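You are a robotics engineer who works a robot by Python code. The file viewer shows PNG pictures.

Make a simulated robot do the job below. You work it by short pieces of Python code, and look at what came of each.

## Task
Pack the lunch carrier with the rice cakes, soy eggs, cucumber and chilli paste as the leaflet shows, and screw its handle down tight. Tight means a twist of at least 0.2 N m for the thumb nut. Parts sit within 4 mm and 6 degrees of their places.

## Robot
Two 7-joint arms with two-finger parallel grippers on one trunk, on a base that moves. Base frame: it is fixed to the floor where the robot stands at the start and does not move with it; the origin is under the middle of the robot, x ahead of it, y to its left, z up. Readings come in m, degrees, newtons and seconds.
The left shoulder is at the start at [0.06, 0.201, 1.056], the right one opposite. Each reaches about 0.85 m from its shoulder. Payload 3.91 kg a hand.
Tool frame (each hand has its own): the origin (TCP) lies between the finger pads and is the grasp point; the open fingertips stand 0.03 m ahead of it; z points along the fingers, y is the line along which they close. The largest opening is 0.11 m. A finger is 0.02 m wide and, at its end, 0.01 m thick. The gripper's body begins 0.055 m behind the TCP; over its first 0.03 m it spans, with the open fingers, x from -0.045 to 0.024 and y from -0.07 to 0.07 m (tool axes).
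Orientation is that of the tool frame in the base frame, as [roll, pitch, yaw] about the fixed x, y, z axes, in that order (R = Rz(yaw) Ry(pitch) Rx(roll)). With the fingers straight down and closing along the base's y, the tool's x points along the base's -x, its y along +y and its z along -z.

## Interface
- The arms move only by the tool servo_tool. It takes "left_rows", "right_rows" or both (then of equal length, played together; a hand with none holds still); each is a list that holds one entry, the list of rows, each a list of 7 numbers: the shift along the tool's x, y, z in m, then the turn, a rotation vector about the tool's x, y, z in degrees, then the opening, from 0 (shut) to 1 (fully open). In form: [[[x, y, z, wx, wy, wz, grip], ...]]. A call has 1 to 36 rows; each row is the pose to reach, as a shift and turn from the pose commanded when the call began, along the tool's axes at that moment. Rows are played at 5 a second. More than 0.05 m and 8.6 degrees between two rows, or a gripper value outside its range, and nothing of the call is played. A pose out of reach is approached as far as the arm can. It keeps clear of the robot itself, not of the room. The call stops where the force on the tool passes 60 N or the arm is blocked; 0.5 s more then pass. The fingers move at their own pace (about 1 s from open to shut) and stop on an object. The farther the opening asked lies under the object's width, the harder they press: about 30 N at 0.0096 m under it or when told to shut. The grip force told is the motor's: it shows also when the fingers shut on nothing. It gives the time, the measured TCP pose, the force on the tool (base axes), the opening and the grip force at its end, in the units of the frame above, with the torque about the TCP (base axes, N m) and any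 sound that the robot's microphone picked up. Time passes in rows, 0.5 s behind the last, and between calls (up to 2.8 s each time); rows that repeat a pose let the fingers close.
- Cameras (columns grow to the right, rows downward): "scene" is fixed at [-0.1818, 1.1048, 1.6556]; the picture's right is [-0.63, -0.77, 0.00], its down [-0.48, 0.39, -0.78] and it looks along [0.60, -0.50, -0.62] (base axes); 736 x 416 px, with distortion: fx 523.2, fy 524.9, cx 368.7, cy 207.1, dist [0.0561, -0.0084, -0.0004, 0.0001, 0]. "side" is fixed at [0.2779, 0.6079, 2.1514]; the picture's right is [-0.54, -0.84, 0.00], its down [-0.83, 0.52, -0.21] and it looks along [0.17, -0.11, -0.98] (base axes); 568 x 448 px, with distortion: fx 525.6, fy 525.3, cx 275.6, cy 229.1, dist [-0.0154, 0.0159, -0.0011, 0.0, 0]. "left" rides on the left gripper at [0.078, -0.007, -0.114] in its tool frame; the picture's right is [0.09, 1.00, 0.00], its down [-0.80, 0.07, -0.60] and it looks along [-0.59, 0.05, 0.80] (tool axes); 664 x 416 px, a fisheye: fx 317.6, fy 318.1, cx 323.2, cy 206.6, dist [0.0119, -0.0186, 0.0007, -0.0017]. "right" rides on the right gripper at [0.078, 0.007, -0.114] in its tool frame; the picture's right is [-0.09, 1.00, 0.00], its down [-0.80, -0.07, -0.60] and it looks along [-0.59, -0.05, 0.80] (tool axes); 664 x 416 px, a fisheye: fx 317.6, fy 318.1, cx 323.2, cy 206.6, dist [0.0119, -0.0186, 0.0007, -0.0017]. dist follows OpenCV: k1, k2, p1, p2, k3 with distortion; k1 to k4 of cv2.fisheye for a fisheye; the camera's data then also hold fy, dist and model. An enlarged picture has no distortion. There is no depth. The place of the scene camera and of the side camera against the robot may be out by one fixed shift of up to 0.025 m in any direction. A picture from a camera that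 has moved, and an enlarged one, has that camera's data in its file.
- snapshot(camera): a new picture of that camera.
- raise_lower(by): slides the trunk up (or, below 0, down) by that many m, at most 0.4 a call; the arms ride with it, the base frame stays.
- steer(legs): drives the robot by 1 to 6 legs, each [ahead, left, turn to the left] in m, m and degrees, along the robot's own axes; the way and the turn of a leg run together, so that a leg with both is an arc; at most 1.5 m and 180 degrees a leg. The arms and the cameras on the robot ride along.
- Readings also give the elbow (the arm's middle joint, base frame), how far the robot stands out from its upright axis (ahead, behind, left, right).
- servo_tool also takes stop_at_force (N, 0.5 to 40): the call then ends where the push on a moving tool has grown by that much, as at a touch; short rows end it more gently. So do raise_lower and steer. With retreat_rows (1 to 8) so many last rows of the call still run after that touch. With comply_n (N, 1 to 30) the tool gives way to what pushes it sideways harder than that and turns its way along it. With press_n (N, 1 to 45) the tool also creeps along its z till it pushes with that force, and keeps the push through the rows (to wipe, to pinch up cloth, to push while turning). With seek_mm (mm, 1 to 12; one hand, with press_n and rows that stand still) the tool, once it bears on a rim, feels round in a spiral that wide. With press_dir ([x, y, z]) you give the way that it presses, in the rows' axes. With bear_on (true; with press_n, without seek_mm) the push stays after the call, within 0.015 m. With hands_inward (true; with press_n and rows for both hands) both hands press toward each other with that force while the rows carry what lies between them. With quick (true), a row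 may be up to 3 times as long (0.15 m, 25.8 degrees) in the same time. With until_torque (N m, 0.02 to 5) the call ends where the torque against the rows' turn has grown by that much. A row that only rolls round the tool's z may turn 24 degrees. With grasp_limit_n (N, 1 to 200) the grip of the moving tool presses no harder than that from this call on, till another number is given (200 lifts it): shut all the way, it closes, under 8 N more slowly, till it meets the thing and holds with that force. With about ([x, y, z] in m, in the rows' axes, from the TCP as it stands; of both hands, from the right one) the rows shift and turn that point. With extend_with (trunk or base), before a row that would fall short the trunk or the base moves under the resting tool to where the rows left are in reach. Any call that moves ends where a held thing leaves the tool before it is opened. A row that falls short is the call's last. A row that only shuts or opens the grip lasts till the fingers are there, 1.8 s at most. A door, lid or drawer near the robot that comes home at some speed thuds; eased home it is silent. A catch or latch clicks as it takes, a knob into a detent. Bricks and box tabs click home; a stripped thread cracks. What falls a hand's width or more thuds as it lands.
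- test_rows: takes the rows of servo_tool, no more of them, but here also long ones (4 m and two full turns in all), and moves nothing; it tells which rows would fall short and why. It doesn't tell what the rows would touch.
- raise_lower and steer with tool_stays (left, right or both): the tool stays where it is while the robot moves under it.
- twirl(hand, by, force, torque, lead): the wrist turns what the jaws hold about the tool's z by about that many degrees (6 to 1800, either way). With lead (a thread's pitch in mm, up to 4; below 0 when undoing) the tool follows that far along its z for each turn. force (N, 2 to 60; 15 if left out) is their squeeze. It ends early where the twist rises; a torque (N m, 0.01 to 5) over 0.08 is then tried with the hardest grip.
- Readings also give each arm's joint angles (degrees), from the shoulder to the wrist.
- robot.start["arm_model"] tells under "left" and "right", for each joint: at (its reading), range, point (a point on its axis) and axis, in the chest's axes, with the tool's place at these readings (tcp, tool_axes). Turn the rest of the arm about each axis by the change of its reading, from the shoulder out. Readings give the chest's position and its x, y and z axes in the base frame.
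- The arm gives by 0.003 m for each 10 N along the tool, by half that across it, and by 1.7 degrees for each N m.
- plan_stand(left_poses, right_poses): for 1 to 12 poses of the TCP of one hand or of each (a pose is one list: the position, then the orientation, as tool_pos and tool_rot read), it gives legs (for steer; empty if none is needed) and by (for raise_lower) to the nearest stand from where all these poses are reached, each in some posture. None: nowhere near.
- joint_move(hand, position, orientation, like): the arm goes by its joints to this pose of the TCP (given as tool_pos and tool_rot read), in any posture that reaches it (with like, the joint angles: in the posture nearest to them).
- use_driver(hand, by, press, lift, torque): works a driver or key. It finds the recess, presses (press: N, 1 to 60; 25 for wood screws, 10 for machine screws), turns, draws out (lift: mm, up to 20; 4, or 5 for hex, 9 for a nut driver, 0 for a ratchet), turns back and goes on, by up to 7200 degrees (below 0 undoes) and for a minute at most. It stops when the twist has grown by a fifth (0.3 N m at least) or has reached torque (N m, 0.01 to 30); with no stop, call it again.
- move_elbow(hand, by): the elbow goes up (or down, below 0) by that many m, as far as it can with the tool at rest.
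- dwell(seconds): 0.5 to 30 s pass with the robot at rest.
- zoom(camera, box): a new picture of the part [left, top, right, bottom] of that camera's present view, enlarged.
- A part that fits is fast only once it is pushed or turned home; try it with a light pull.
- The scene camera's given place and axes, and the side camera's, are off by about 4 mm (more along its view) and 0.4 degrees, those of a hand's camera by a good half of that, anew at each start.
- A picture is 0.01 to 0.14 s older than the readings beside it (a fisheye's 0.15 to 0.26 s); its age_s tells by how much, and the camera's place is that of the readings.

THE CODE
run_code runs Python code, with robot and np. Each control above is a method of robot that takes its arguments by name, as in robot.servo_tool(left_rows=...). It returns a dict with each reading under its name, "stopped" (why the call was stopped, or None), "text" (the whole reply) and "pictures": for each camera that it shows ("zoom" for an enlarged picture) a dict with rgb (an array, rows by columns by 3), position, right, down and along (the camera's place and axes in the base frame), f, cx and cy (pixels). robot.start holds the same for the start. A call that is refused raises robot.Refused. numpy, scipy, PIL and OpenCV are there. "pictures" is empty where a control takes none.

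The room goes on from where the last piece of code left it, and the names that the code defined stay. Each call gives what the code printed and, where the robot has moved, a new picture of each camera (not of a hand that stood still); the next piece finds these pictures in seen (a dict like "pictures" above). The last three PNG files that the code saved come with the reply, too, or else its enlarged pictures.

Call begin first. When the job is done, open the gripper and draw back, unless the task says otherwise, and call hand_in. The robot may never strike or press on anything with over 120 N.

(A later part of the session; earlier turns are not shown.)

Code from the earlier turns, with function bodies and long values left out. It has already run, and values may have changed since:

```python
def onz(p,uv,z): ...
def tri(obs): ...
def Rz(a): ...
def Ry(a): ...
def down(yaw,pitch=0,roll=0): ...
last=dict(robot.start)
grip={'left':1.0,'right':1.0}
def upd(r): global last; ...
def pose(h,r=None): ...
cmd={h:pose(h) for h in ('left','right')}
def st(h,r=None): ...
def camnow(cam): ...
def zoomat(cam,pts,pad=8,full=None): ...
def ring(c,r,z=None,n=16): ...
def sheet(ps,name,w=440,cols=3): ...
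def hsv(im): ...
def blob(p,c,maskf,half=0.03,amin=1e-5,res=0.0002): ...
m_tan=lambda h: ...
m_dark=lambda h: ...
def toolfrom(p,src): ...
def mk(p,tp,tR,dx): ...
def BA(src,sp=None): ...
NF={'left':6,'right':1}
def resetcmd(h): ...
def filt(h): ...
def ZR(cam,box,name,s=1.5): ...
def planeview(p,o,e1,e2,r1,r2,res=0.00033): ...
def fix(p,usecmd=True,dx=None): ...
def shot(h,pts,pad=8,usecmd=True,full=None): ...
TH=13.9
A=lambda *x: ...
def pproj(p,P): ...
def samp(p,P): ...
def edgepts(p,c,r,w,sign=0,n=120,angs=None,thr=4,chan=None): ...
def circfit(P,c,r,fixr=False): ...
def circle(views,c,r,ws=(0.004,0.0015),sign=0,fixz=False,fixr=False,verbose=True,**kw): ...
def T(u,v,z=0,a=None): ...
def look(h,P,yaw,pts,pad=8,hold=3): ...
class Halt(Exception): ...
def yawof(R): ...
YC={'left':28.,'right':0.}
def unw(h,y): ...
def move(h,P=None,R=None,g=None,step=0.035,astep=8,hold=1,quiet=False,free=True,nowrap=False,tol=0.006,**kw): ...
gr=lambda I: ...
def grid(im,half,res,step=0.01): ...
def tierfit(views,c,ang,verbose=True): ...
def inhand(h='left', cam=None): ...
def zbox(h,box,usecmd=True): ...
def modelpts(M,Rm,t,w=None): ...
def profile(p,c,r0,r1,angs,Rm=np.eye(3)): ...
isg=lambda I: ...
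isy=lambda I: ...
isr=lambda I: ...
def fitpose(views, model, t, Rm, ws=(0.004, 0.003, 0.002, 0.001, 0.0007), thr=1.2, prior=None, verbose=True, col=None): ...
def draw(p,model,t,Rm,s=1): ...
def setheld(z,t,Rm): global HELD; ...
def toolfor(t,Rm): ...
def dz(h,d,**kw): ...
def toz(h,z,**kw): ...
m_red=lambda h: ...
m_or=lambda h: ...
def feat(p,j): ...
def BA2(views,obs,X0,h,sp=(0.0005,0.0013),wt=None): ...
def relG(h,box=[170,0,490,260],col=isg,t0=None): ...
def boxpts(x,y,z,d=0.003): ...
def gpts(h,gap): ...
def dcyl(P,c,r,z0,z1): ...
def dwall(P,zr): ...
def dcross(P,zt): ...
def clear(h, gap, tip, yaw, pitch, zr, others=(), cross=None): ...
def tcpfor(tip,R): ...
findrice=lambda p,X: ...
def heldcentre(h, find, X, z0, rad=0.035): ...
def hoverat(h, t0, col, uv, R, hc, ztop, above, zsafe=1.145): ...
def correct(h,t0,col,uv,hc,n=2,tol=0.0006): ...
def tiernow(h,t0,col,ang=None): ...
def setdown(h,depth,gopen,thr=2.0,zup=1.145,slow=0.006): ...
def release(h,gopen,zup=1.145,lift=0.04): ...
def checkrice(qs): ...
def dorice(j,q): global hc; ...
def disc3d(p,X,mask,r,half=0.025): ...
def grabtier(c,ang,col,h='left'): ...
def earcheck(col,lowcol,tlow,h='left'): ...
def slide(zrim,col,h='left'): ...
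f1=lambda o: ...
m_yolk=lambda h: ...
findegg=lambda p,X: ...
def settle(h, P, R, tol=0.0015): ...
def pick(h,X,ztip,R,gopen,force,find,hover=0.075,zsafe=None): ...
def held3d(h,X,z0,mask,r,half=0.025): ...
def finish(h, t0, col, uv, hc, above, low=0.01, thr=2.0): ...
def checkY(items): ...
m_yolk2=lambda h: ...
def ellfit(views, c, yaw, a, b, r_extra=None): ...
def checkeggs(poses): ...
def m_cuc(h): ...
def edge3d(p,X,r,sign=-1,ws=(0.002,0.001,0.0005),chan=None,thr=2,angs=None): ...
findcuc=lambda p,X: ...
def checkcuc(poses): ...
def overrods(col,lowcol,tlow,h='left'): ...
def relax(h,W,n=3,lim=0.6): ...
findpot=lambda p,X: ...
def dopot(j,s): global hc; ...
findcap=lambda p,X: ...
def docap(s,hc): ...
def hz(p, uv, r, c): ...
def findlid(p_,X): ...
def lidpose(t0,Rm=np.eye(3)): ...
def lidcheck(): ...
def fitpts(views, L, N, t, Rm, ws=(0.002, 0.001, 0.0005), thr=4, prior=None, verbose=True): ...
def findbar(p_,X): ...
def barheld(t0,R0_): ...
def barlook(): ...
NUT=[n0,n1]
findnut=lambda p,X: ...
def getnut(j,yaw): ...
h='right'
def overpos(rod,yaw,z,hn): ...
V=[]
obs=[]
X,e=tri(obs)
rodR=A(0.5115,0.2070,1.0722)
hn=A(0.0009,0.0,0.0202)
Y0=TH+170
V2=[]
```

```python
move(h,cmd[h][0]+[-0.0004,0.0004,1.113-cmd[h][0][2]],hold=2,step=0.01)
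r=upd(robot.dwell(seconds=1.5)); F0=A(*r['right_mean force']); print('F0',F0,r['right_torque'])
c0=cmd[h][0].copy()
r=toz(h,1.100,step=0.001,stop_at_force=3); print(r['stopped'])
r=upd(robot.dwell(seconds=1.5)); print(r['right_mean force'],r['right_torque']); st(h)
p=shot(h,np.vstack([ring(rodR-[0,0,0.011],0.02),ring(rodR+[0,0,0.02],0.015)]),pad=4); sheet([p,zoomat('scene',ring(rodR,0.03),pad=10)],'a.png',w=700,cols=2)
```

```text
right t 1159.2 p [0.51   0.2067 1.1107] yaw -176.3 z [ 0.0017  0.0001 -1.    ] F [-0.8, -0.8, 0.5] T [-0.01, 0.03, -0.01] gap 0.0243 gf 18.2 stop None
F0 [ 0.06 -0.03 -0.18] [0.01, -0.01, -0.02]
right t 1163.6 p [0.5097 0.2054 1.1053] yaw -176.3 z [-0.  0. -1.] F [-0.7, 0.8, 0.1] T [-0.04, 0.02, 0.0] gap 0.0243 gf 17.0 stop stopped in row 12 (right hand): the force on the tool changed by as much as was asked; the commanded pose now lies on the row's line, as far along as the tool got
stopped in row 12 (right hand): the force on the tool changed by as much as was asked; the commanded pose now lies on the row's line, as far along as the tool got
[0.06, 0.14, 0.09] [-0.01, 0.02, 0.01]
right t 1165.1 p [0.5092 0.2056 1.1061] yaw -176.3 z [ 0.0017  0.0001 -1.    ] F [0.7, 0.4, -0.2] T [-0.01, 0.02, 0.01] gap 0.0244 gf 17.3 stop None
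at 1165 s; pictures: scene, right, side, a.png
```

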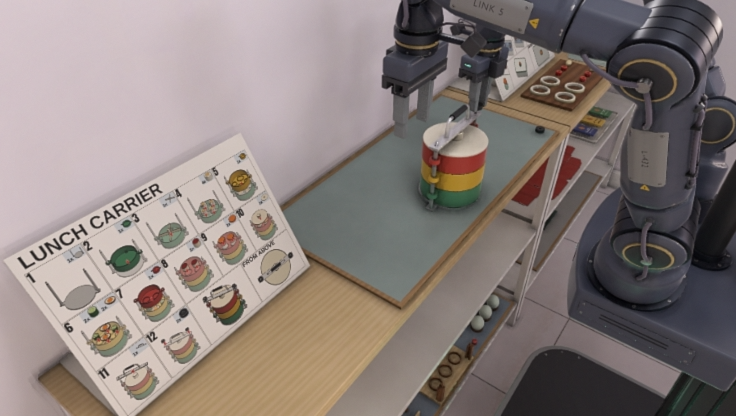

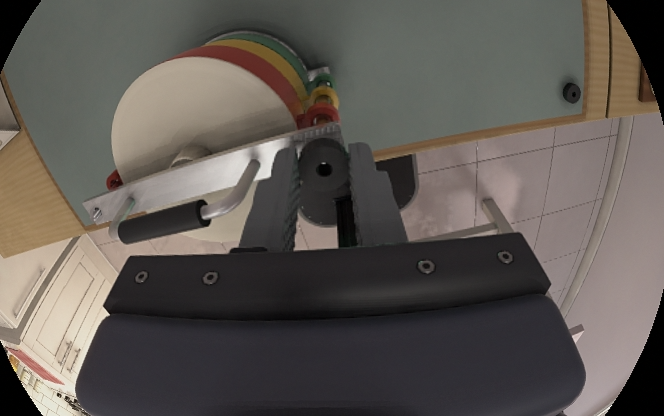

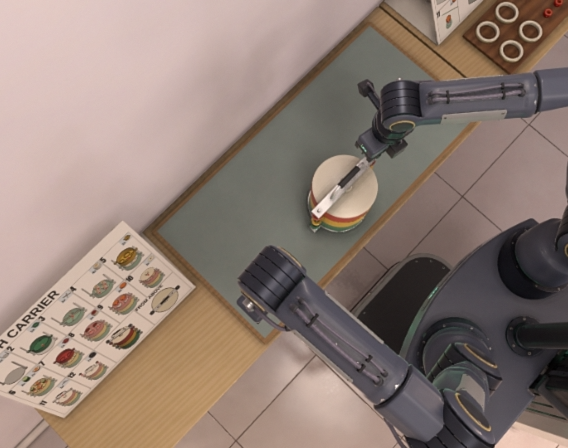

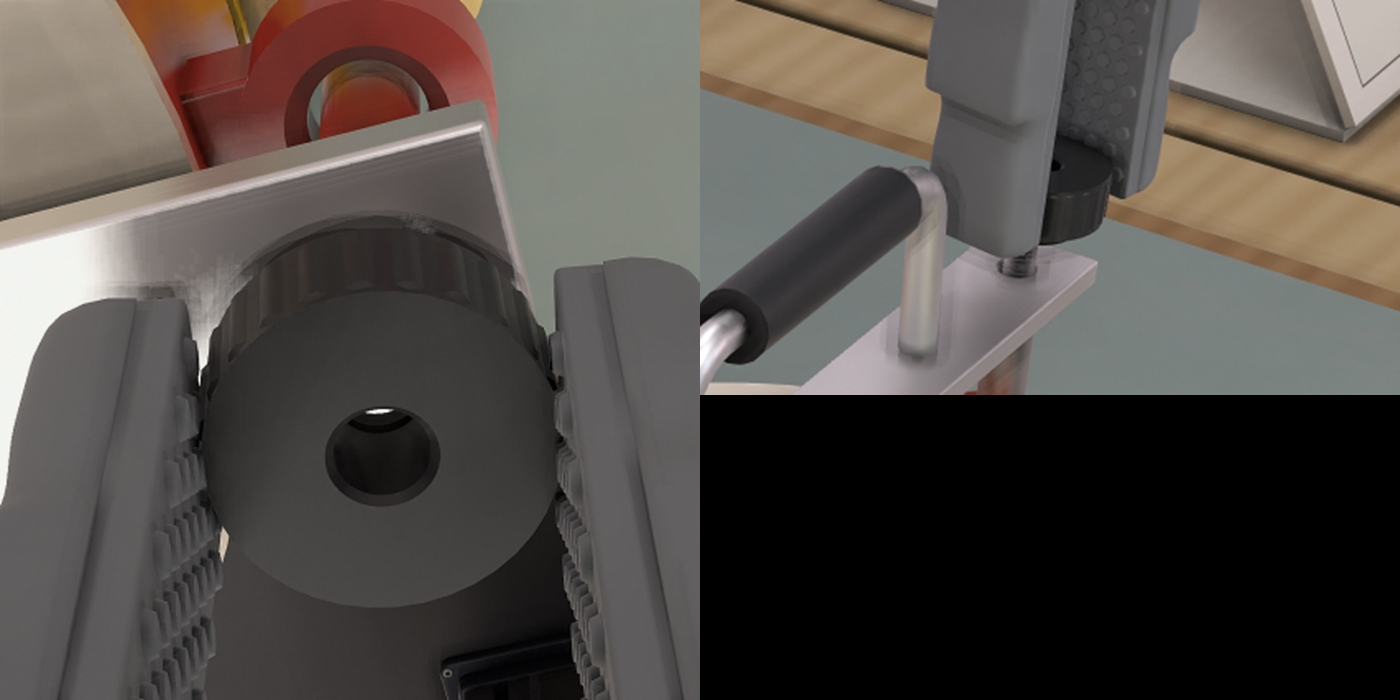

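```python
cmd[h]=(A(c0[0],c0[1],1.1057),down(Y0)); NF[h]=5
print(c0)
for z in (1.1047,1.1040):
    toz(h,z,hold=2,free=False,quiet=True)
    r=upd(robot.dwell(seconds=1.5)); print(z,r['right_mean force'],r['right_torque'],r['right_tool_pos'])
    if r['right_mean force'][2]>3: break
p=shot(h,np.vstack([ring(rodR-[0,0,0.011],0.02),ring(rodR+[0,0,0.02],0.015)]),pad=4)
tp,tR=p['tool']
cn=circle([p],tp+tR@hn,0.0125,ws=(0.0008,0.0004),sign=1,fixz=True,thr=1)[0]; print('nut outer',tR.T@(cn-tp), cn)
sheet([p,zoomat('scene',ring(rodR,0.03),pad=10)],'a.png',w=700,cols=2)
```

```text
[0.5102 0.2072 1.1128]
1.1047 [1.63, 1.22, 2.44] [0.08, -0.05, 0.01] [0.5095, 0.2058, 1.1049]
1.104 [0.03, 0.15, -0.09] [-0.06, 0.01, -0.03] [0.5102, 0.2048, 1.1028]
circle [0.5115 0.2058 1.083 ] r 0.0128 inl 116 / 118
nut outer [0.0009 0.0001 0.0202] [0.5115 0.2058 1.083 ]
at 1169 s; pictures: scene, side, a.png
```

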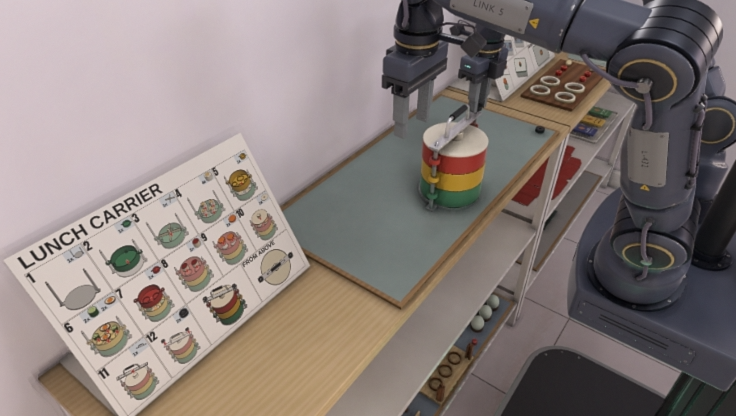

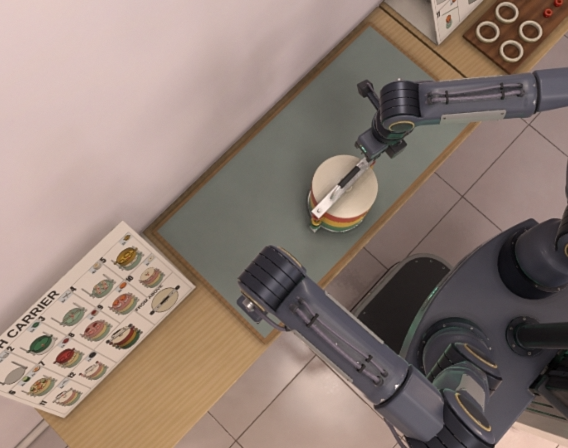

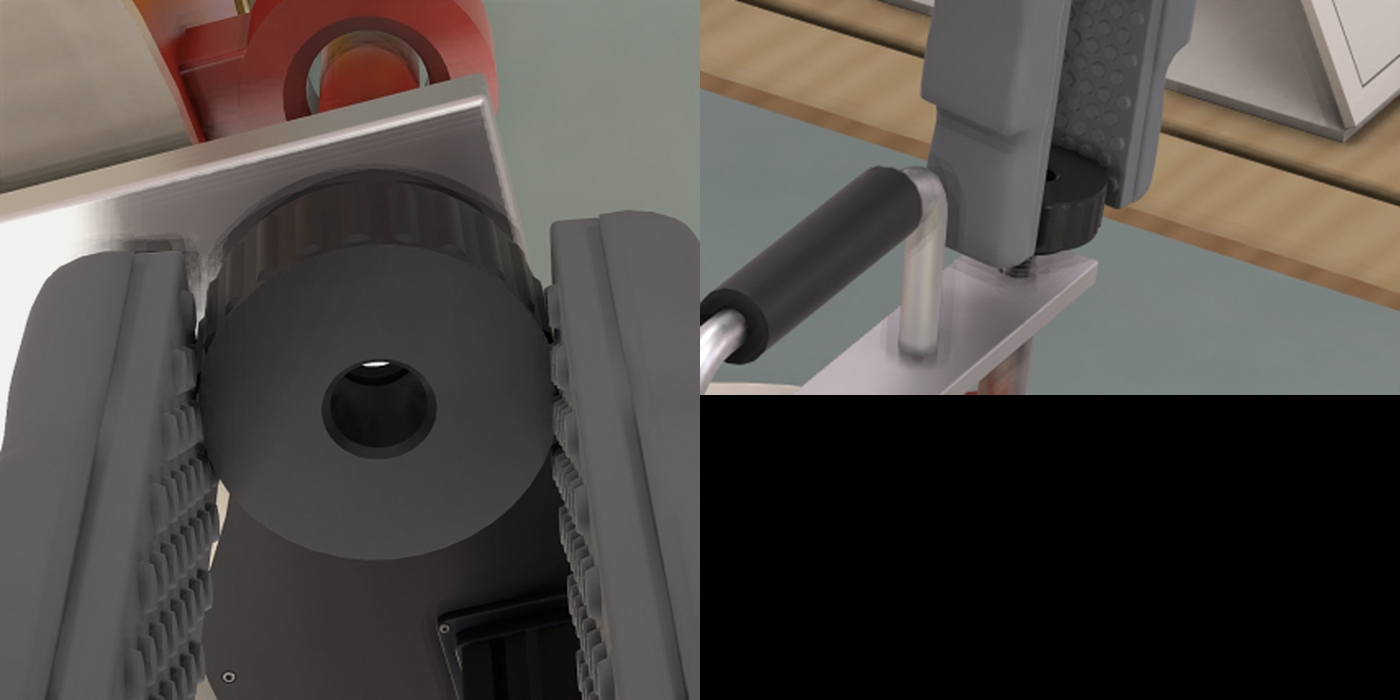

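```python
for k in range(8):
    dz(h,-0.0005,hold=2,free=False,quiet=True)
    r=upd(robot.dwell(seconds=1.2)); print(cmd[h][0][2],r['right_mean force'],r['right_torque'],r['right_tool_pos'])
    if r['right_mean force'][2]>2.5: break
p=shot(h,np.vstack([ring(rodR-[0,0,0.011],0.02),ring(rodR+[0,0,0.02],0.015)]),pad=4)
tp,tR=p['tool']
cn=circle([p],tp+tR@hn,0.0125,ws=(0.0008,0.0004),sign=1,fixz=True,thr=1)[0]; print('nut outer',tR.T@(cn-tp), cn)
sheet([p,zoomat('scene',ring(rodR,0.03),pad=10)],'a.png',w=700,cols=2)
```

```text
1.1035000000000001 [0.16, 0.15, -0.26] [-0.03, -0.01, -0.01] [0.5102, 0.2048, 1.1027]
1.1030000000000002 [0.26, -0.13, -0.02] [-0.02, -0.02, 0.0] [0.5102, 0.2048, 1.1027]
1.1025000000000003 [0.11, 0.02, -0.28] [-0.04, -0.01, 0.0] [0.5105, 0.205, 1.102]
1.1020000000000003 [-0.01, 0.14, -0.09] [-0.02, 0.0, -0.02] [0.51, 0.2057, 1.1015]
1.1015000000000004 [0.0, -0.02, -0.32] [0.02, 0.0, 0.03] [0.51, 0.2058, 1.1015]
1.1010000000000004 [-0.06, 0.0, 0.0] [0.0, 0.03, 0.01] [0.51, 0.2058, 1.1015]
1.1005000000000005 [-1.03, -0.16, -0.89] [-0.08, 0.03, -0.01] [0.5107, 0.2054, 1.1007]
1.1000000000000005 [-0.87, -0.47, 1.88] [-0.06, 0.03, 0.03] [0.5107, 0.2054, 1.1006]
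circle [0.5114 0.2069 1.0803] r 0.0127 inl 117 / 117
nut outer [0.0011 0.     0.0202] [0.5114 0.2069 1.0803]
at 1185 s; pictures: scene, side, a.png
```

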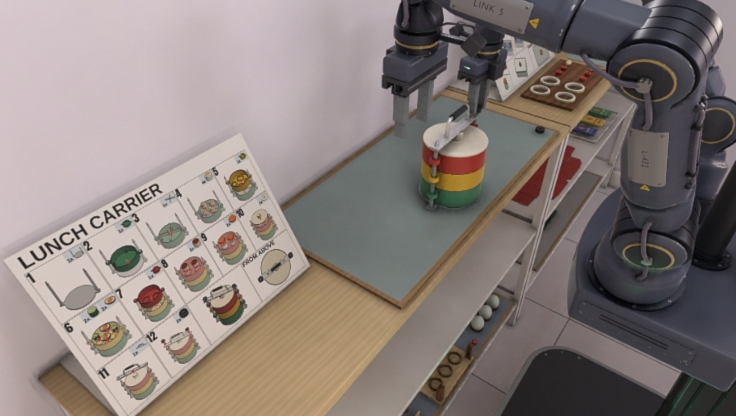

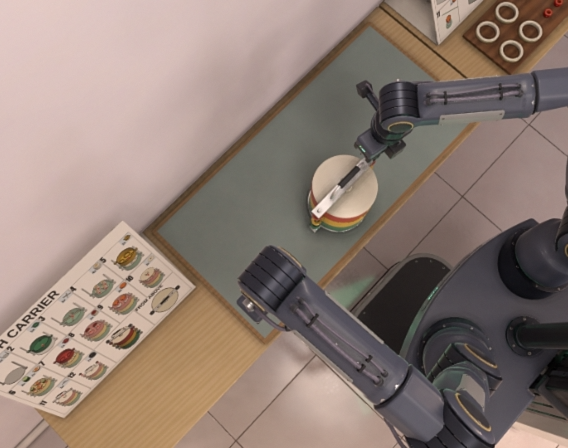

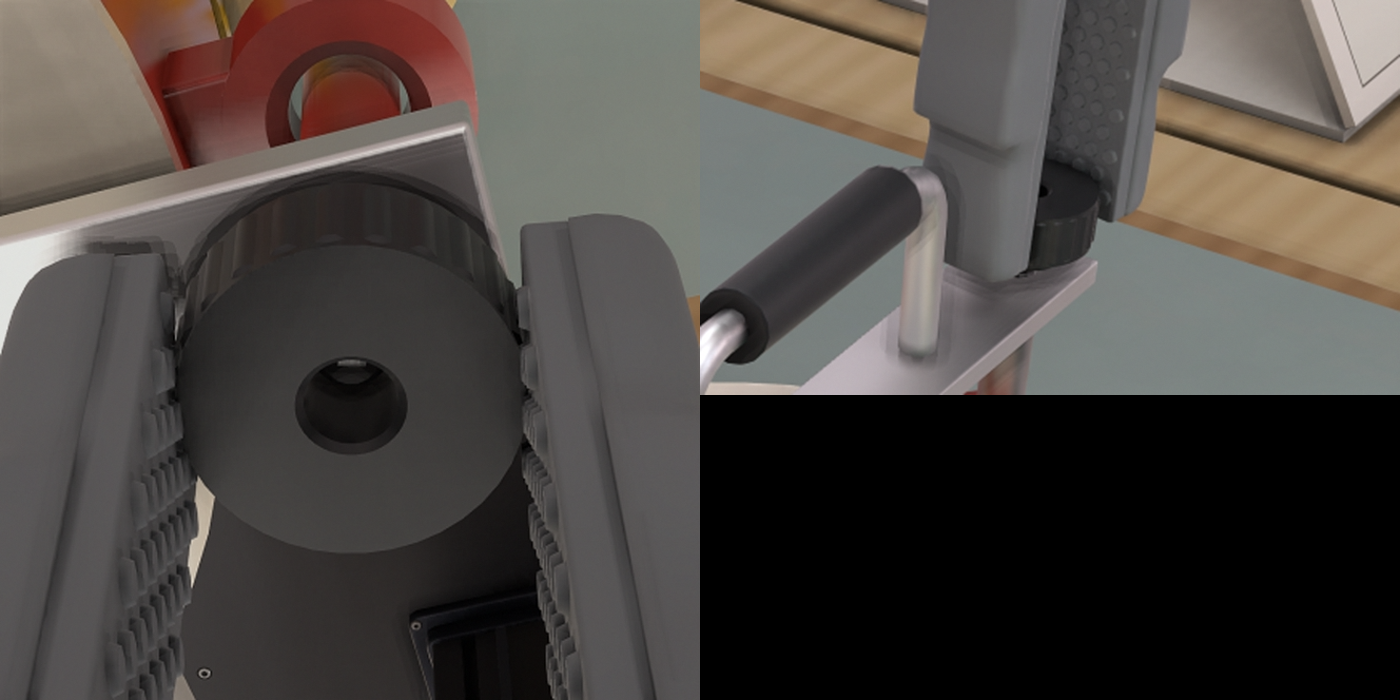

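```python
hn=A(0.001,0.0,0.0202)
def turn(h,deg,off=None,lead=0.001,g=None,extra=0,hold=2,**kw):
    # deg>0: clockwise from above (about tool +z), about the axis through off (tool frame)
    off=A(hn[0],hn[1],0) if off is None else off
    g=grip[h] if g is None else g
    n=int(np.ceil(abs(deg)/8)); rows=[]
    for i in range(1,n+1):
        a=deg*i/n; d=off-Rz(a)@off+A(0,0,lead*a/360+extra*i/n)
        rows.append([float(x) for x in [*d,0,0,a,g]])
    rows+= [rows[-1]]*hold
    t=robot.test_rows(**{h+'_rows':[rows]})
    if 'fall short' in t['text']: raise Halt(t['text'])
    r=upd(robot.servo_tool(**{h+'_rows':[rows]},**kw)); grip[h]=g
    p0,R=cmd[h]
    if r['stopped']:
        print('STOP',r['stopped']); resetcmd(h)
    else: cmd[h]=(p0+R@A(*rows[-1][:3]),R@Rz(deg))
    return r
def rd(h,s=1.2,tag=''):
    r=upd(robot.dwell(seconds=s)); p,R=pose(h)
    print(tag,'yaw %.1f'%yawof(R),'p',p,'F',r[h+'_mean force'],'T',r[h+'_torque'],'gap',r[h+'_finger_gap'],'j7',r[h+'_joint angles'][6], [ (k,v) for k,v in r.items() if 'sound' in k or 'heard' in k])
    return A(*r[h+'_mean force'])
for k in range(3):
    r=turn(h,32,extra=0.0001); F=rd(h)
    if r['stopped'] or np.linalg.norm(F[:2])>3: break
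print(r['text'])
```

```text
yaw 151.7 p [0.5107 0.2059 1.1006] F [1.5, -2.27, 1.78] T [-0.01, -0.05, -0.01] gap 0.024 j7 -95.9 []
 yaw 119.9 p [0.5096 0.2077 1.0997] F [0.76, -1.45, 2.1] T [-0.04, -0.01, -0.03] gap 0.024 j7 -66.5 []
 yaw 87.7 p [0.5101 0.2077 1.0996] F [-0.91, -1.31, 4.23] T [-0.02, 0.0, 0.05] gap 0.024 j7 -37.1 []
time_s: 1190.9
left_tool_pos: [0.3618, 0.5593, 1.2502]
left_tool_rot: [180.0, 0.2, -166.2]
left_force: [0.0, 1.0, 1.3]
left_mean force: [0.13, -0.46, 0.21]
left_torque: [-0.01, 0.01, 0.0]
left_finger_gap: 0.0549
left_grasp_force: 0.0
left_joint angles: [9.9, 10.5, 10.0, 71.2, -22.1, 97.7, -3.2]
left_elbow: [0.0634, 0.4651, 1.4128]
right_tool_pos: [0.5101, 0.2077, 1.0996]
right_tool_rot: [180.0, 0.1, -92.3]
right_force: [0.6, -0.5, 3.9]
right_mean force: [-0.82, -1.42, 3.55]
right_torque: [-0.02, -0.03, 0.04]
right_finger_gap: 0.024
right_grasp_force: 17.2
right_joint angles: [-23.7, 37.6, 6.1, 78.6, -21.9, 75.1, -37.1]
right_elbow: [0.3177, -0.0264, 1.3848]
right joints allow a turn about the tool's z of: [260.0, -150.0]
trunk travel left (down, up): [-0.549, 0.041]
robot x, y, heading: [0.0244, 0.1213, 14.0]
stands out: [0.553, 0.287, 0.399, 0.293]
chest position: [0.0249, 0.1225, 1.1047]
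chest axes: [[0.971, 0.239, -0.0015], [-0.239, 0.971, -0.0006], [0.0013, 0.0009, 1.0]]
at 1192 s; pictures: scene, right, side
```

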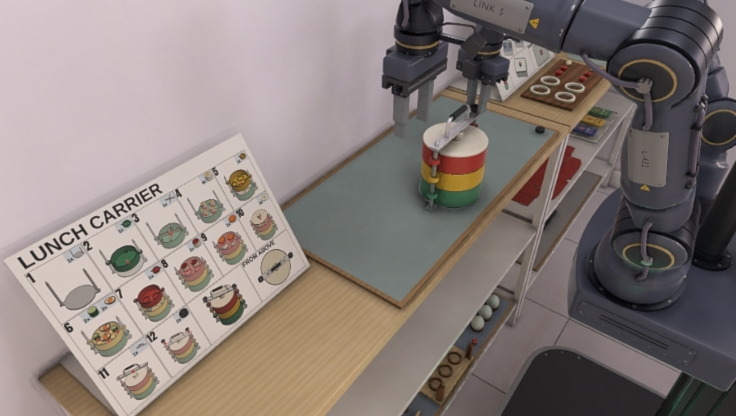

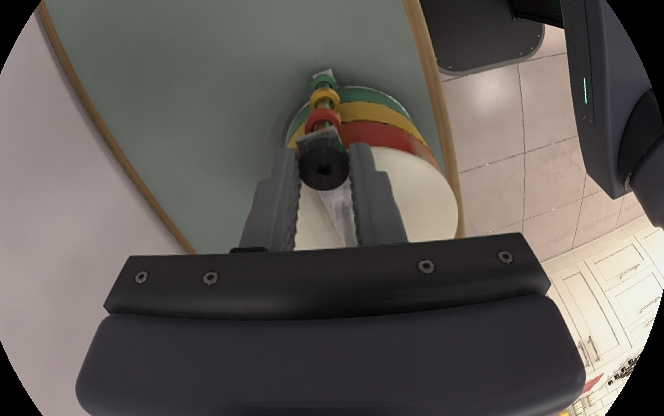

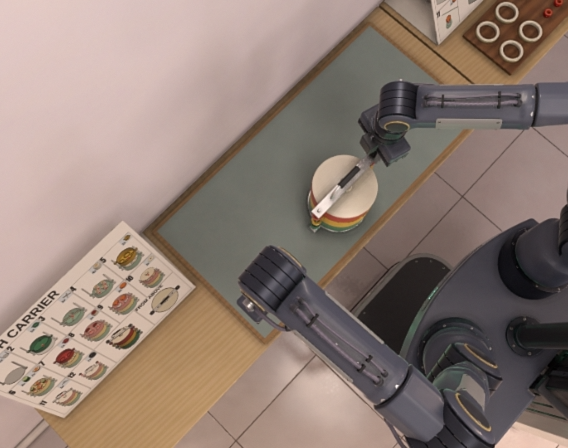

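```python
move(h,cmd[h][0]+[0,-0.0003,0],hold=1,free=False,quiet=True)
for k in range(5):
    r=turn(h,32.8); F=rd(h)
    if r['stopped'] or np.linalg.norm(F[:2])>4: break
    if np.linalg.norm(F[:2])>2: move(h,cmd[h][0]+A(F[0],F[1],0)*0.00015,hold=1,free=False,quiet=True)
print(cmd[h][0])
```

```text
yaw 54.8 p [0.5106 0.2078 1.0988] F [0.98, -2.09, 4.05] T [0.03, -0.05, -0.01] gap 0.024 j7 -7.0 []
 yaw 22.2 p [0.511  0.2075 1.0987] F [-2.47, -1.07, 4.52] T [-0.03, 0.05, 0.04] gap 0.024 j7 22.5 []
 yaw -10.4 p [0.5114 0.2069 1.0997] F [-2.21, -0.99, 5.99] T [-0.05, 0.03, 0.04] gap 0.024 j7 51.9 []
 yaw -43.5 p [0.5111 0.2065 1.0996] F [0.61, 0.14, 4.11] T [-0.01, 0.0, 0.02] gap 0.024 j7 81.7 []
 yaw -76.2 p [0.5115 0.2058 1.0988] F [2.05, 1.39, 3.13] T [0.05, 0.07, 0.01] gap 0.024 j7 111.0 []
[0.5112 0.2056 1.099 ]
at 1208 s; pictures: scene, right, side
```

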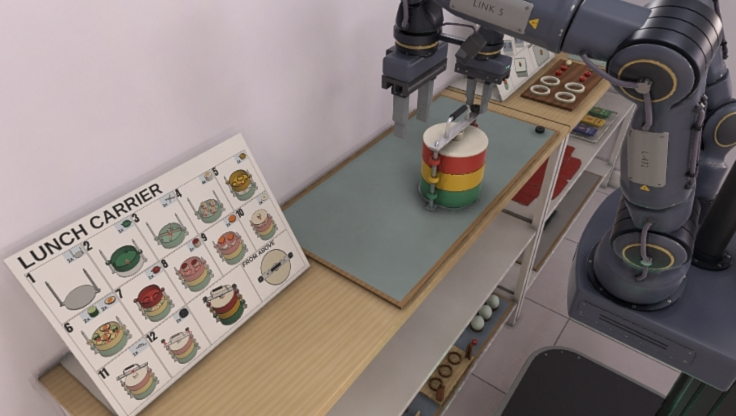

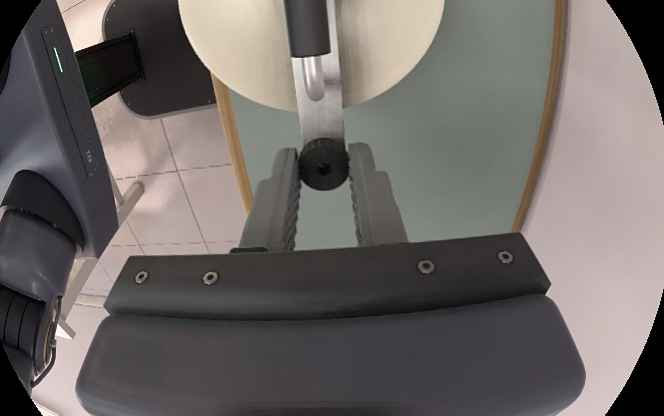

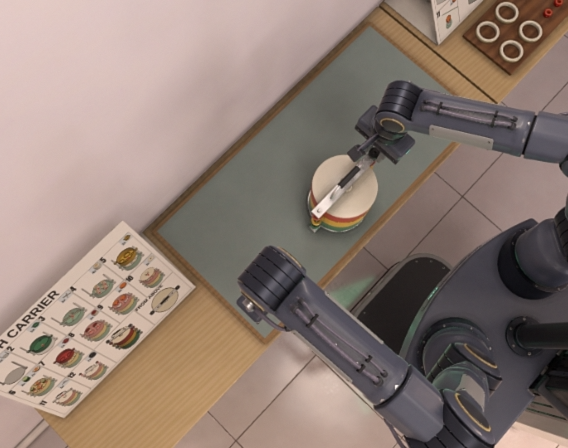

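```python
move(h,cmd[h][0]+A(0.0003,0.0002,0),hold=1,free=False,quiet=True)
zs=cmd[h][0][2]
for k in range(5):
    dz(h,0.0005,hold=2,free=False,quiet=True); F=rd(h,tag=round(cmd[h][0][2],4))
    if F[2]<-1.8: break
```

```text
1.0995 yaw -76.0 p [0.5115 0.2058 1.0988] F [1.73, 1.34, 2.06] T [0.03, -0.05, -0.02] gap 0.024 j7 110.9 []
1.1 yaw -76.0 p [0.5114 0.2058 1.0988] F [1.47, 1.5, -0.86] T [0.02, -0.03, -0.03] gap 0.024 j7 110.9 []
1.1005 yaw -76.0 p [0.5115 0.2057 1.0988] F [-0.19, 2.53, -1.01] T [0.06, -0.02, -0.03] gap 0.024 j7 110.8 []
1.101 yaw -76.0 p [0.5115 0.2057 1.0988] F [-0.74, 2.71, -3.53] T [0.07, -0.07, 0.01] gap 0.024 j7 110.7 []
at 1216 s; pictures: scene, side
```

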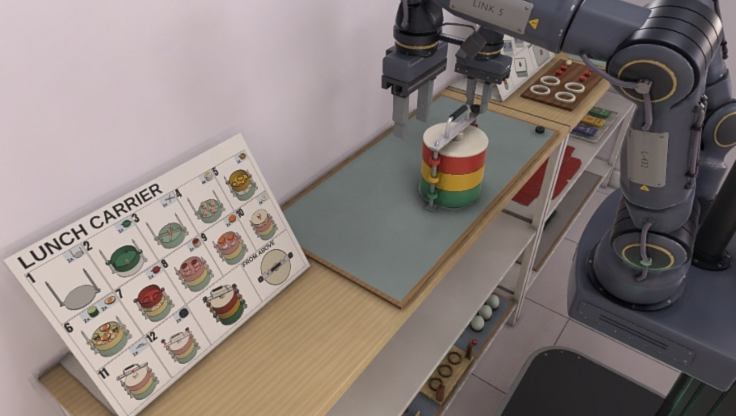

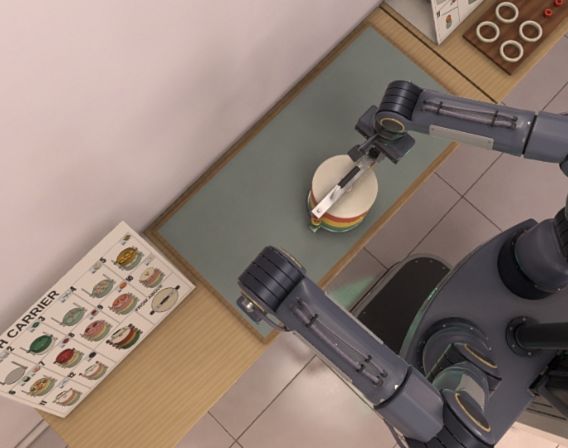

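```python
toz(h,1.0997,hold=1,free=False,quiet=True)
NZ={'R':1.0997-0.0202}   # nut top
AX={'R':rodR[:2].copy()}
YA,YB=TH+105,TH-105
def rollback(h,Y):
    d=unw(h,yawof(cmd[h][1]))-Y   # tool +z rotation needed
    n=int(np.ceil(abs(d)/20)); rows=[[0,0,0,0,0,float(d*(i+1)/n),float(grip[h])] for i in range(n)]; rows+=[rows[-1]]*2
    t=robot.test_rows(**{h+'_rows':[rows]})
    if 'fall short' in t['text']: raise Halt(t['text'])
    r=upd(robot.servo_tool(**{h+'_rows':[rows]}))
    if r['stopped']: resetcmd(h); raise Halt(r['text'])
    cmd[h]=(cmd[h][0],cmd[h][1]@Rz(d))
def letgo(h,k):
    move(h,g=0.036/0.11,hold=3,free=False,quiet=True)
    move(h,A(*AX[k],NZ[k]+0.0202+0.022),step=0.01,hold=1,quiet=True)
letgo(h,'R'); st(h)
rollback(h,YA); st(h)
p=look(h,A(*AX['R'],NZ['R']+0.0202+0.022),YA,ring(A(*AX['R'],NZ['R']),0.022),pad=4); st(h)
c,r=circle([p],A(*AX['R'],NZ['R']),0.0037,ws=(0.0015,0.0008,0.0004),sign=1,fixz=True,thr=1); tp,tR=p['tool']; print(tR.T@(c-tp))
c,r=circle([p],A(*AX['R'],NZ['R']),0.0125,ws=(0.0015,0.0008,0.0004),sign=1,fixz=True,thr=1); tp,tR=p['tool']; print(tR.T@(c-tp))
sheet([p,zoomat('scene',ring(rodR,0.03),pad=10)],'a.png',w=700,cols=2)
```

```text
right t 1219.2 p [0.5103 0.2067 1.1209] yaw -76.0 z [-0.0051 -0.0013 -1.    ] F [-1.1, -0.4, 0.6] T [0.0, -0.01, 0.03] gap 0.036 gf 0.1 stop None
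right t 1221.7 p [0.5116 0.2055 1.1216] yaw 119.1 z [ 0.0061  0.0034 -1.    ] F [0.3, 0.6, -0.1] T [0.01, -0.01, 0.0] gap 0.036 gf 0.0 stop None
right t 1223.2 p [0.5105 0.2072 1.12  ] yaw 118.8 z [ 0.0046  0.0025 -1.    ] F [-0.4, 0.0, 1.0] T [-0.02, -0.01, 0.01] gap 0.036 gf 0.0 stop None
circle [0.5109 0.2069 1.0795] r 0.0035 inl 120 / 120
[0.0001 0.0003 0.0409]
circle [0.5111 0.2073 1.0795] r 0.0126 inl 118 / 118
[-0.0001 -0.0001  0.0409]
at 1223 s; pictures: scene, right, side, a.png
```

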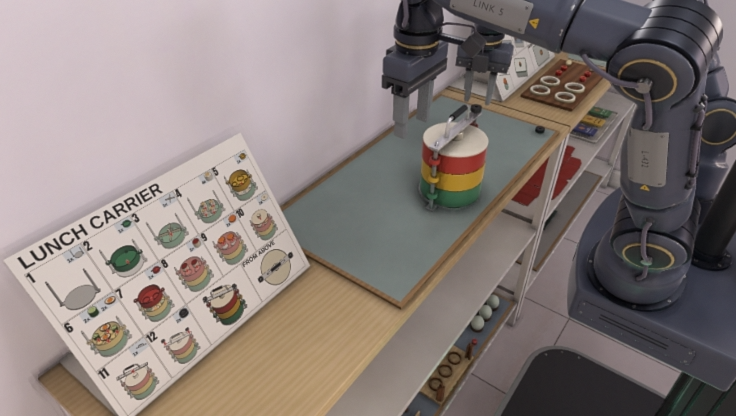

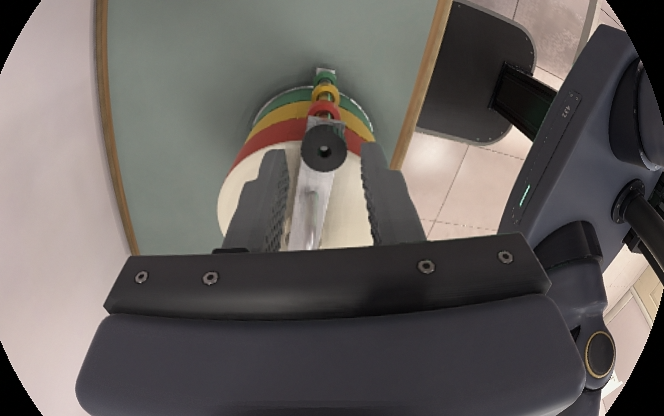

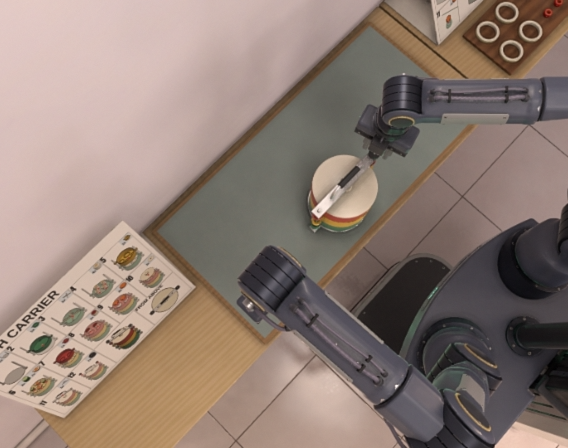

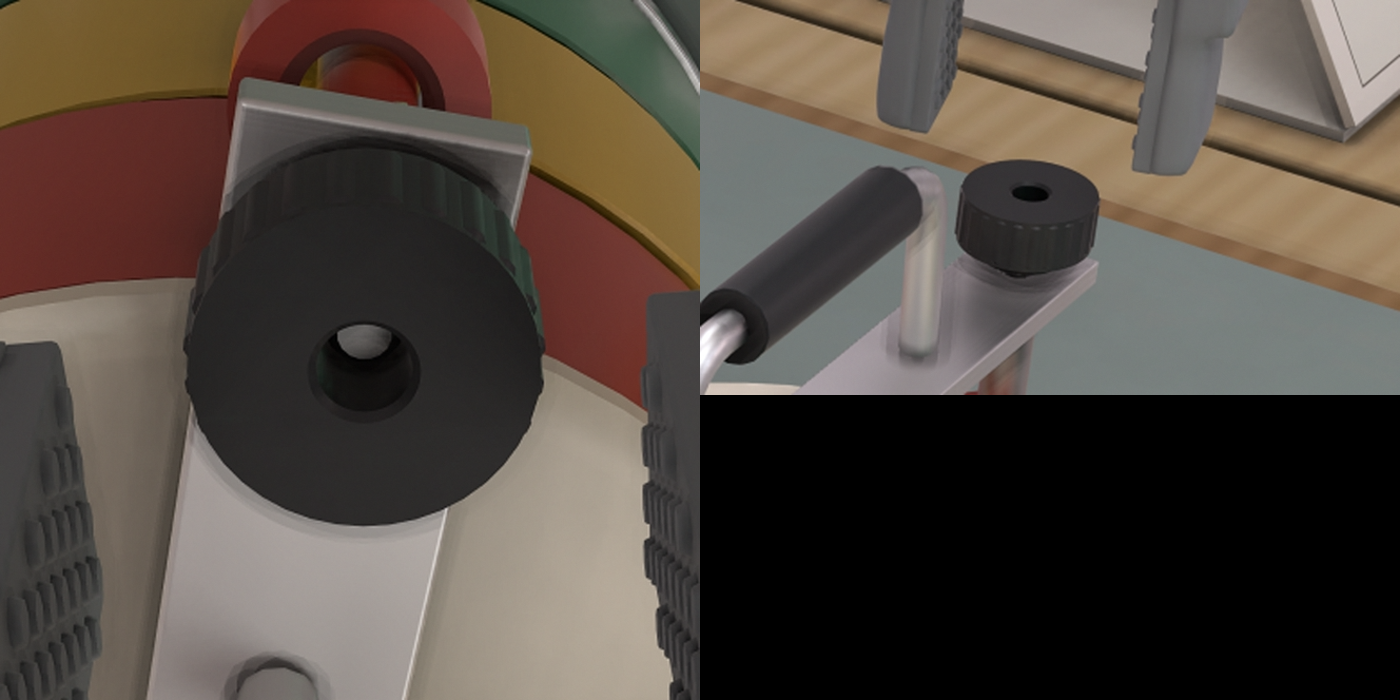

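```python
O0=A(0,0,0); TURNED={'R':260}
def regrip(h,k,lim=20):
    r=move(h,A(*AX[k],NZ[k]+0.0202),step=0.006,hold=2,quiet=True)
    move(h,g=0.028/0.11,hold=2,quiet=True,free=False)
    move(h,g=0.0,hold=7,quiet=True,free=False,grasp_limit_n=lim)
    F=rd(h,tag='grip')
    for i in range(2):
        if np.linalg.norm(F[:2])>1.5:
            move(h,cmd[h][0]+A(F[0],F[1],0)*0.0002,hold=1,free=False,quiet=True); F=rd(h,tag=' relaxed')
    return F
def stroke(h,k,deg=210,parts=2,ut=0.12):
    for i in range(parts):
        y0=unw(h,yawof(pose(h)[1]))
        r=turn(h,deg/parts,off=O0,until_torque=ut); F=rd(h,tag='  turn')
        d=y0-unw(h,yawof(pose(h)[1])); TURNED[k]+=d; NZ[k]-=0.001*d/360
        if r['stopped']: return r
        if np.linalg.norm(F[:2])>5: raise Halt('side force')
        if np.linalg.norm(F[:2])>1.5 and i<parts-1: move(h,cmd[h][0]+A(F[0],F[1],0)*0.00015,hold=1,free=False,quiet=True)
    return r
print(YC)
regrip(h,'R'); r=stroke(h,'R',parts=3); print(TURNED,NZ)
```

```text
{'left': 8.0, 'right': 18.0}
grip yaw 118.9 p [0.5113 0.2076 1.1004] F [-2.47, 0.84, 1.87] T [0.0, 0.19, 0.0] gap 0.0232 j7 -66.2 []
 relaxed yaw 119.0 p [0.5114 0.2076 1.1004] F [-2.44, 0.71, 1.83] T [-0.04, 0.22, -0.01] gap 0.0231 j7 -66.1 []
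 relaxed yaw 118.9 p [0.5111 0.2075 1.1003] F [2.88, 0.11, 1.77] T [0.01, 0.02, 0.02] gap 0.0234 j7 -65.9 []
  turn yaw 48.7 p [0.5105 0.2071 1.0993] F [3.1, 0.32, 3.94] T [-0.13, -0.15, 0.03] gap 0.0234 j7 -1.5 []
  turn yaw -21.2 p [0.5118 0.2068 1.0993] F [2.68, 0.08, 3.88] T [-0.04, -0.09, 0.04] gap 0.0234 j7 61.7 []
  turn yaw -91.2 p [0.5113 0.2069 1.0991] F [1.21, -2.1, 2.31] T [0.01, 0.02, 0.01] gap 0.0234 j7 123.4 []
{'R': 470.09912732908276} {'R': 1.078916391312975}
at 1244 s; pictures: scene, right, side
```

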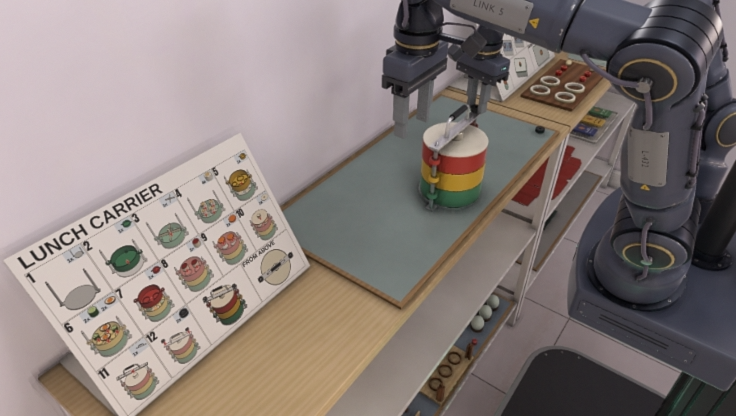

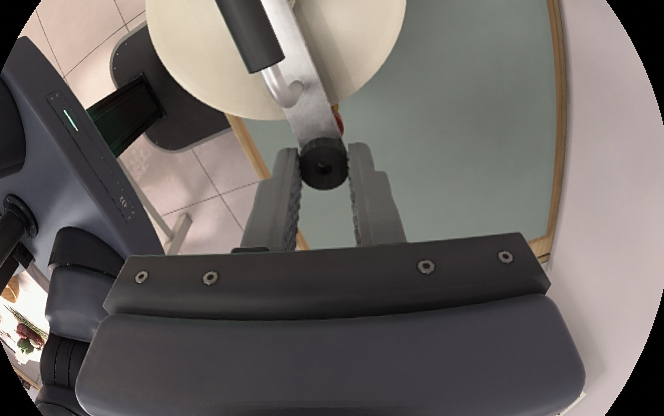

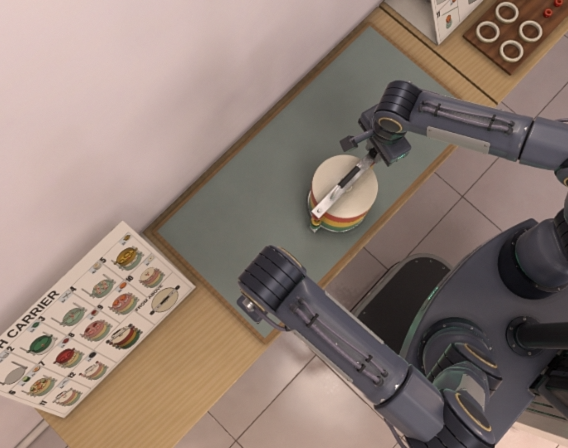

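```python
def regrip(h,k,lim=20):
    r=move(h,A(*AX[k],NZ[k]+0.0202),step=0.006,hold=2,quiet=True)
    move(h,g=0.028/0.11,hold=2,quiet=True,free=False)
    move(h,g=0.0,hold=7,quiet=True,free=False,grasp_limit_n=lim)
    F=rd(h,tag='grip')
    if np.linalg.norm(F[:2])>2.5:
        move(h,cmd[h][0]+A(F[0],F[1],0)*0.00015,hold=1,free=False,quiet=True); F=rd(h,tag=' relaxed')
    return F
def back(h,k,Y):
    letgo(h,k); rollback(h,Y); move(h,A(*AX[k],NZ[k]+0.0202+0.022),Y,hold=2,quiet=True)
for s in range(4):
    back(h,'R',YA); regrip(h,'R'); r=stroke(h,'R',parts=3); print(TURNED,NZ)
    if r['stopped']: break
back(h,'R',YA)
p=look(h,A(*AX['R'],NZ['R']+0.0202+0.022),YA,ring(A(*AX['R'],NZ['R']),0.022),pad=4); st(h)
c,r=circle([p],A(*AX['R'],NZ['R']),0.0125,ws=(0.0015,0.0008,0.0004),sign=1,fixz=True,thr=1); tp,tR=p['tool']; print(tR.T@(c-tp))
sheet([p,zoomat('scene',ring(rodR,0.03),pad=10)],'a.png',w=700,cols=2)
```

```text
grip yaw 119.0 p [0.5112 0.2058 1.0977] F [-1.0, -0.77, 2.3] T [0.01, 0.03, 0.0] gap 0.0237 j7 -66.6 []
  turn yaw 48.9 p [0.5109 0.206  1.0974] F [-4.26, -1.08, 0.22] T [-0.16, 0.02, 0.02] gap 0.0235 j7 -2.7 []
  turn yaw -20.9 p [0.5107 0.2065 1.0972] F [1.31, 0.87, 0.03] T [0.09, -0.1, 0.0] gap 0.0235 j7 60.8 []
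  turn yaw -91.0 p [0.5116 0.2073 1.0988] F [1.58, 1.13, 1.98] T [-0.07, -0.2, 0.02] gap 0.0234 j7 122.5 []
{'R': 680.0991273290828} {'R': 1.0783330579796415}
grip yaw 118.9 p [0.5116 0.2057 1.0981] F [-1.31, -0.9, 2.23] T [0.0, -0.05, 0.03] gap 0.024 j7 -67.1 []
  turn yaw 49.1 p [0.5106 0.205  1.0976] F [-1.12, -0.74, 2.01] T [-0.09, -0.05, 0.02] gap 0.0237 j7 -2.9 []
  turn yaw -20.9 p [0.5105 0.2054 1.0974] F [1.06, 1.06, 0.07] T [0.03, -0.03, -0.02] gap 0.0237 j7 59.6 []
  turn yaw -90.9 p [0.5107 0.207  1.0986] F [1.29, 1.26, -0.14] T [0.04, -0.05, -0.03] gap 0.0237 j7 121.6 []
{'R': 889.8994763961737} {'R': 1.077750279232233}
grip yaw 118.9 p [0.5131 0.2057 1.0975] F [-1.5, -1.25, -0.11] T [0.01, 0.01, 0.04] gap 0.0239 j7 -67.9 []
  turn yaw 49.1 p [0.5104 0.2052 1.0964] F [0.69, -2.62, 0.28] T [0.03, 0.03, 0.0] gap 0.0239 j7 -3.9 []
  turn yaw -21.1 p [0.5108 0.2066 1.097 ] F [-2.54, -0.49, 0.26] T [0.07, 0.04, 0.04] gap 0.0239 j7 59.3 []
  turn yaw -91.1 p [0.5125 0.2069 1.0974] F [-1.27, 2.56, 0.11] T [0.01, 0.03, -0.01] gap 0.0239 j7 121.4 []
{'R': 1099.898778269435} {'R': 1.077166947838141}
grip yaw 119.0 p [0.5123 0.2071 1.0975] F [-1.22, -1.06, 1.95] T [0.02, -0.02, -0.03] gap 0.024 j7 -67.7 []
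  turn yaw 48.8 p [0.5125 0.207  1.0973] F [3.27, -0.02, -0.08] T [0.02, -0.03, 0.02] gap 0.024 j7 -4.4 []
  turn yaw -21.3 p [0.5117 0.2066 1.0962] F [0.65, -3.24, 0.08] T [-0.01, -0.02, 0.0] gap 0.024 j7 59.0 []
  turn yaw -91.0 p [0.5116 0.2065 1.096 ] F [-1.2, -1.61, 0.19] T [-0.02, -0.04, -0.05] gap 0.024 j7 120.5 []
{'R': 1309.999476400427} {'R': 1.0765833347877771}
right t 1346.6 p [0.5116 0.2071 1.1187] yaw 118.8 z [ 0.0017 -0.0031 -1.    ] F [-0.1, 0.2, -0.4] T [0.01, 0.03, 0.03] gap 0.0361 gf 0.0 stop None
circle [0.5126 0.2063 1.0766] r 0.0125 inl 120 / 120
[ 0.0018 -0.0006  0.0422]
at 1347 s; pictures: scene, right, side, a.png
```

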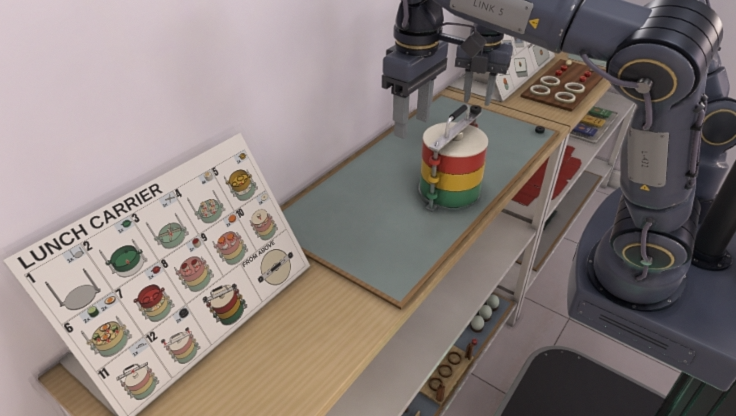

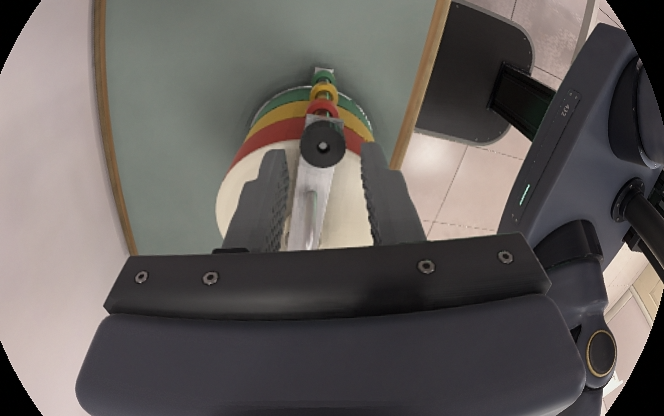

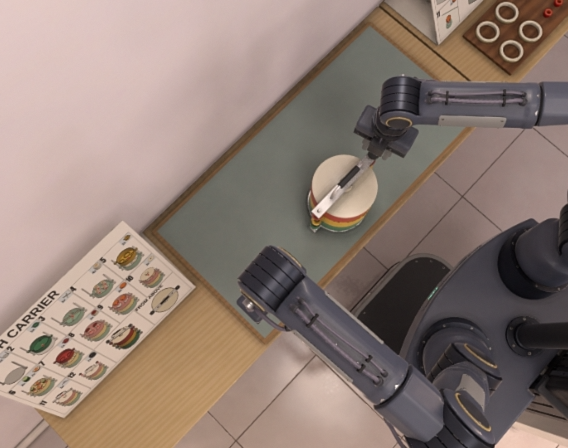

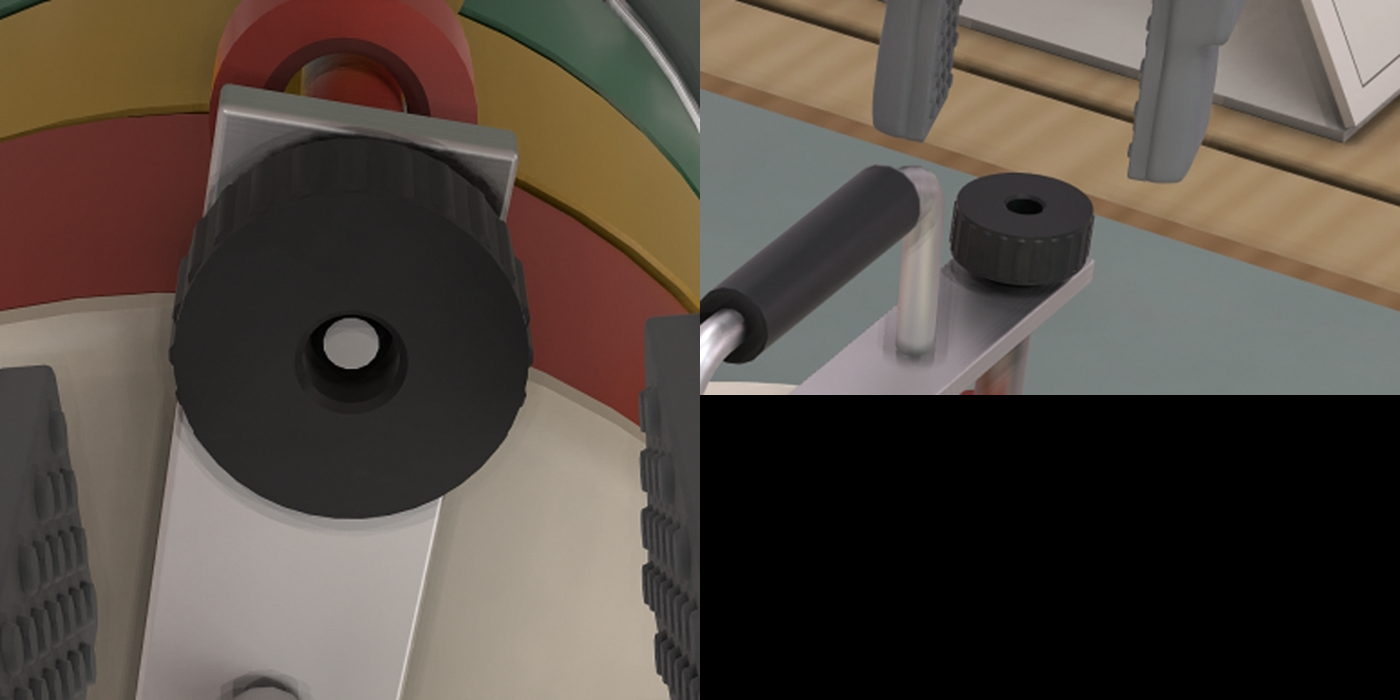

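```python
AX['R']=A(0.5120,0.2066)
toz(h,1.18,quiet=True)
move('left',A(0.35,0.61,1.26),TH)
move(h,A(NUT[1][0],NUT[1][1],1.18),TH+90,quiet=True)
toz(h,1.0,quiet=True)
hc=getnut(1,TH+90); st(h)
```

```text
left t 1348.7 p [0.3511 0.6083 1.2601] yaw 13.8 z [ 0.0021 -0.0013 -1.    ] F [0.0, 0.1, -0.3] T [0.02, -0.01, 0.0] gap 0.0549 gf 0.1 stop None
circle [ 0.5198 -0.104   0.9019] r 0.0037 inl 120 / 120
found [ 0.5198 -0.104   0.9019] shift mm [-0.  -0.8  0. ]
  arm error mm [-2.5  0.5 -1.5]
right t 1363.8 p [ 0.5221 -0.1038  0.923 ] yaw 103.8 z [ 0.0009  0.0038 -1.    ] F [0.8, 0.4, -0.3] T [0.01, -0.02, 0.01] gap 0.0243 gf 18.1 stop None
right t 1366.0 p [ 0.5201 -0.1052  0.952 ] yaw 103.8 z [ 0.0026  0.0042 -1.    ] F [0.0, -0.9, 0.0] T [0.04, 0.0, 0.04] gap 0.0243 gf 17.6 stop None
circle [ 0.5208 -0.1027  0.9308] r 0.0040 inl 120 / 120
[-0.0023  0.0001  0.0217]
right t 1366.6 p [ 0.5201 -0.1053  0.9519] yaw 103.8 z [ 0.0009  0.0038 -1.    ] F [0.0, -0.1, 0.2] T [-0.01, 0.03, -0.03] gap 0.0243 gf 17.8 stop None
at 1367 s; pictures: scene, right, left, side, a.png
```

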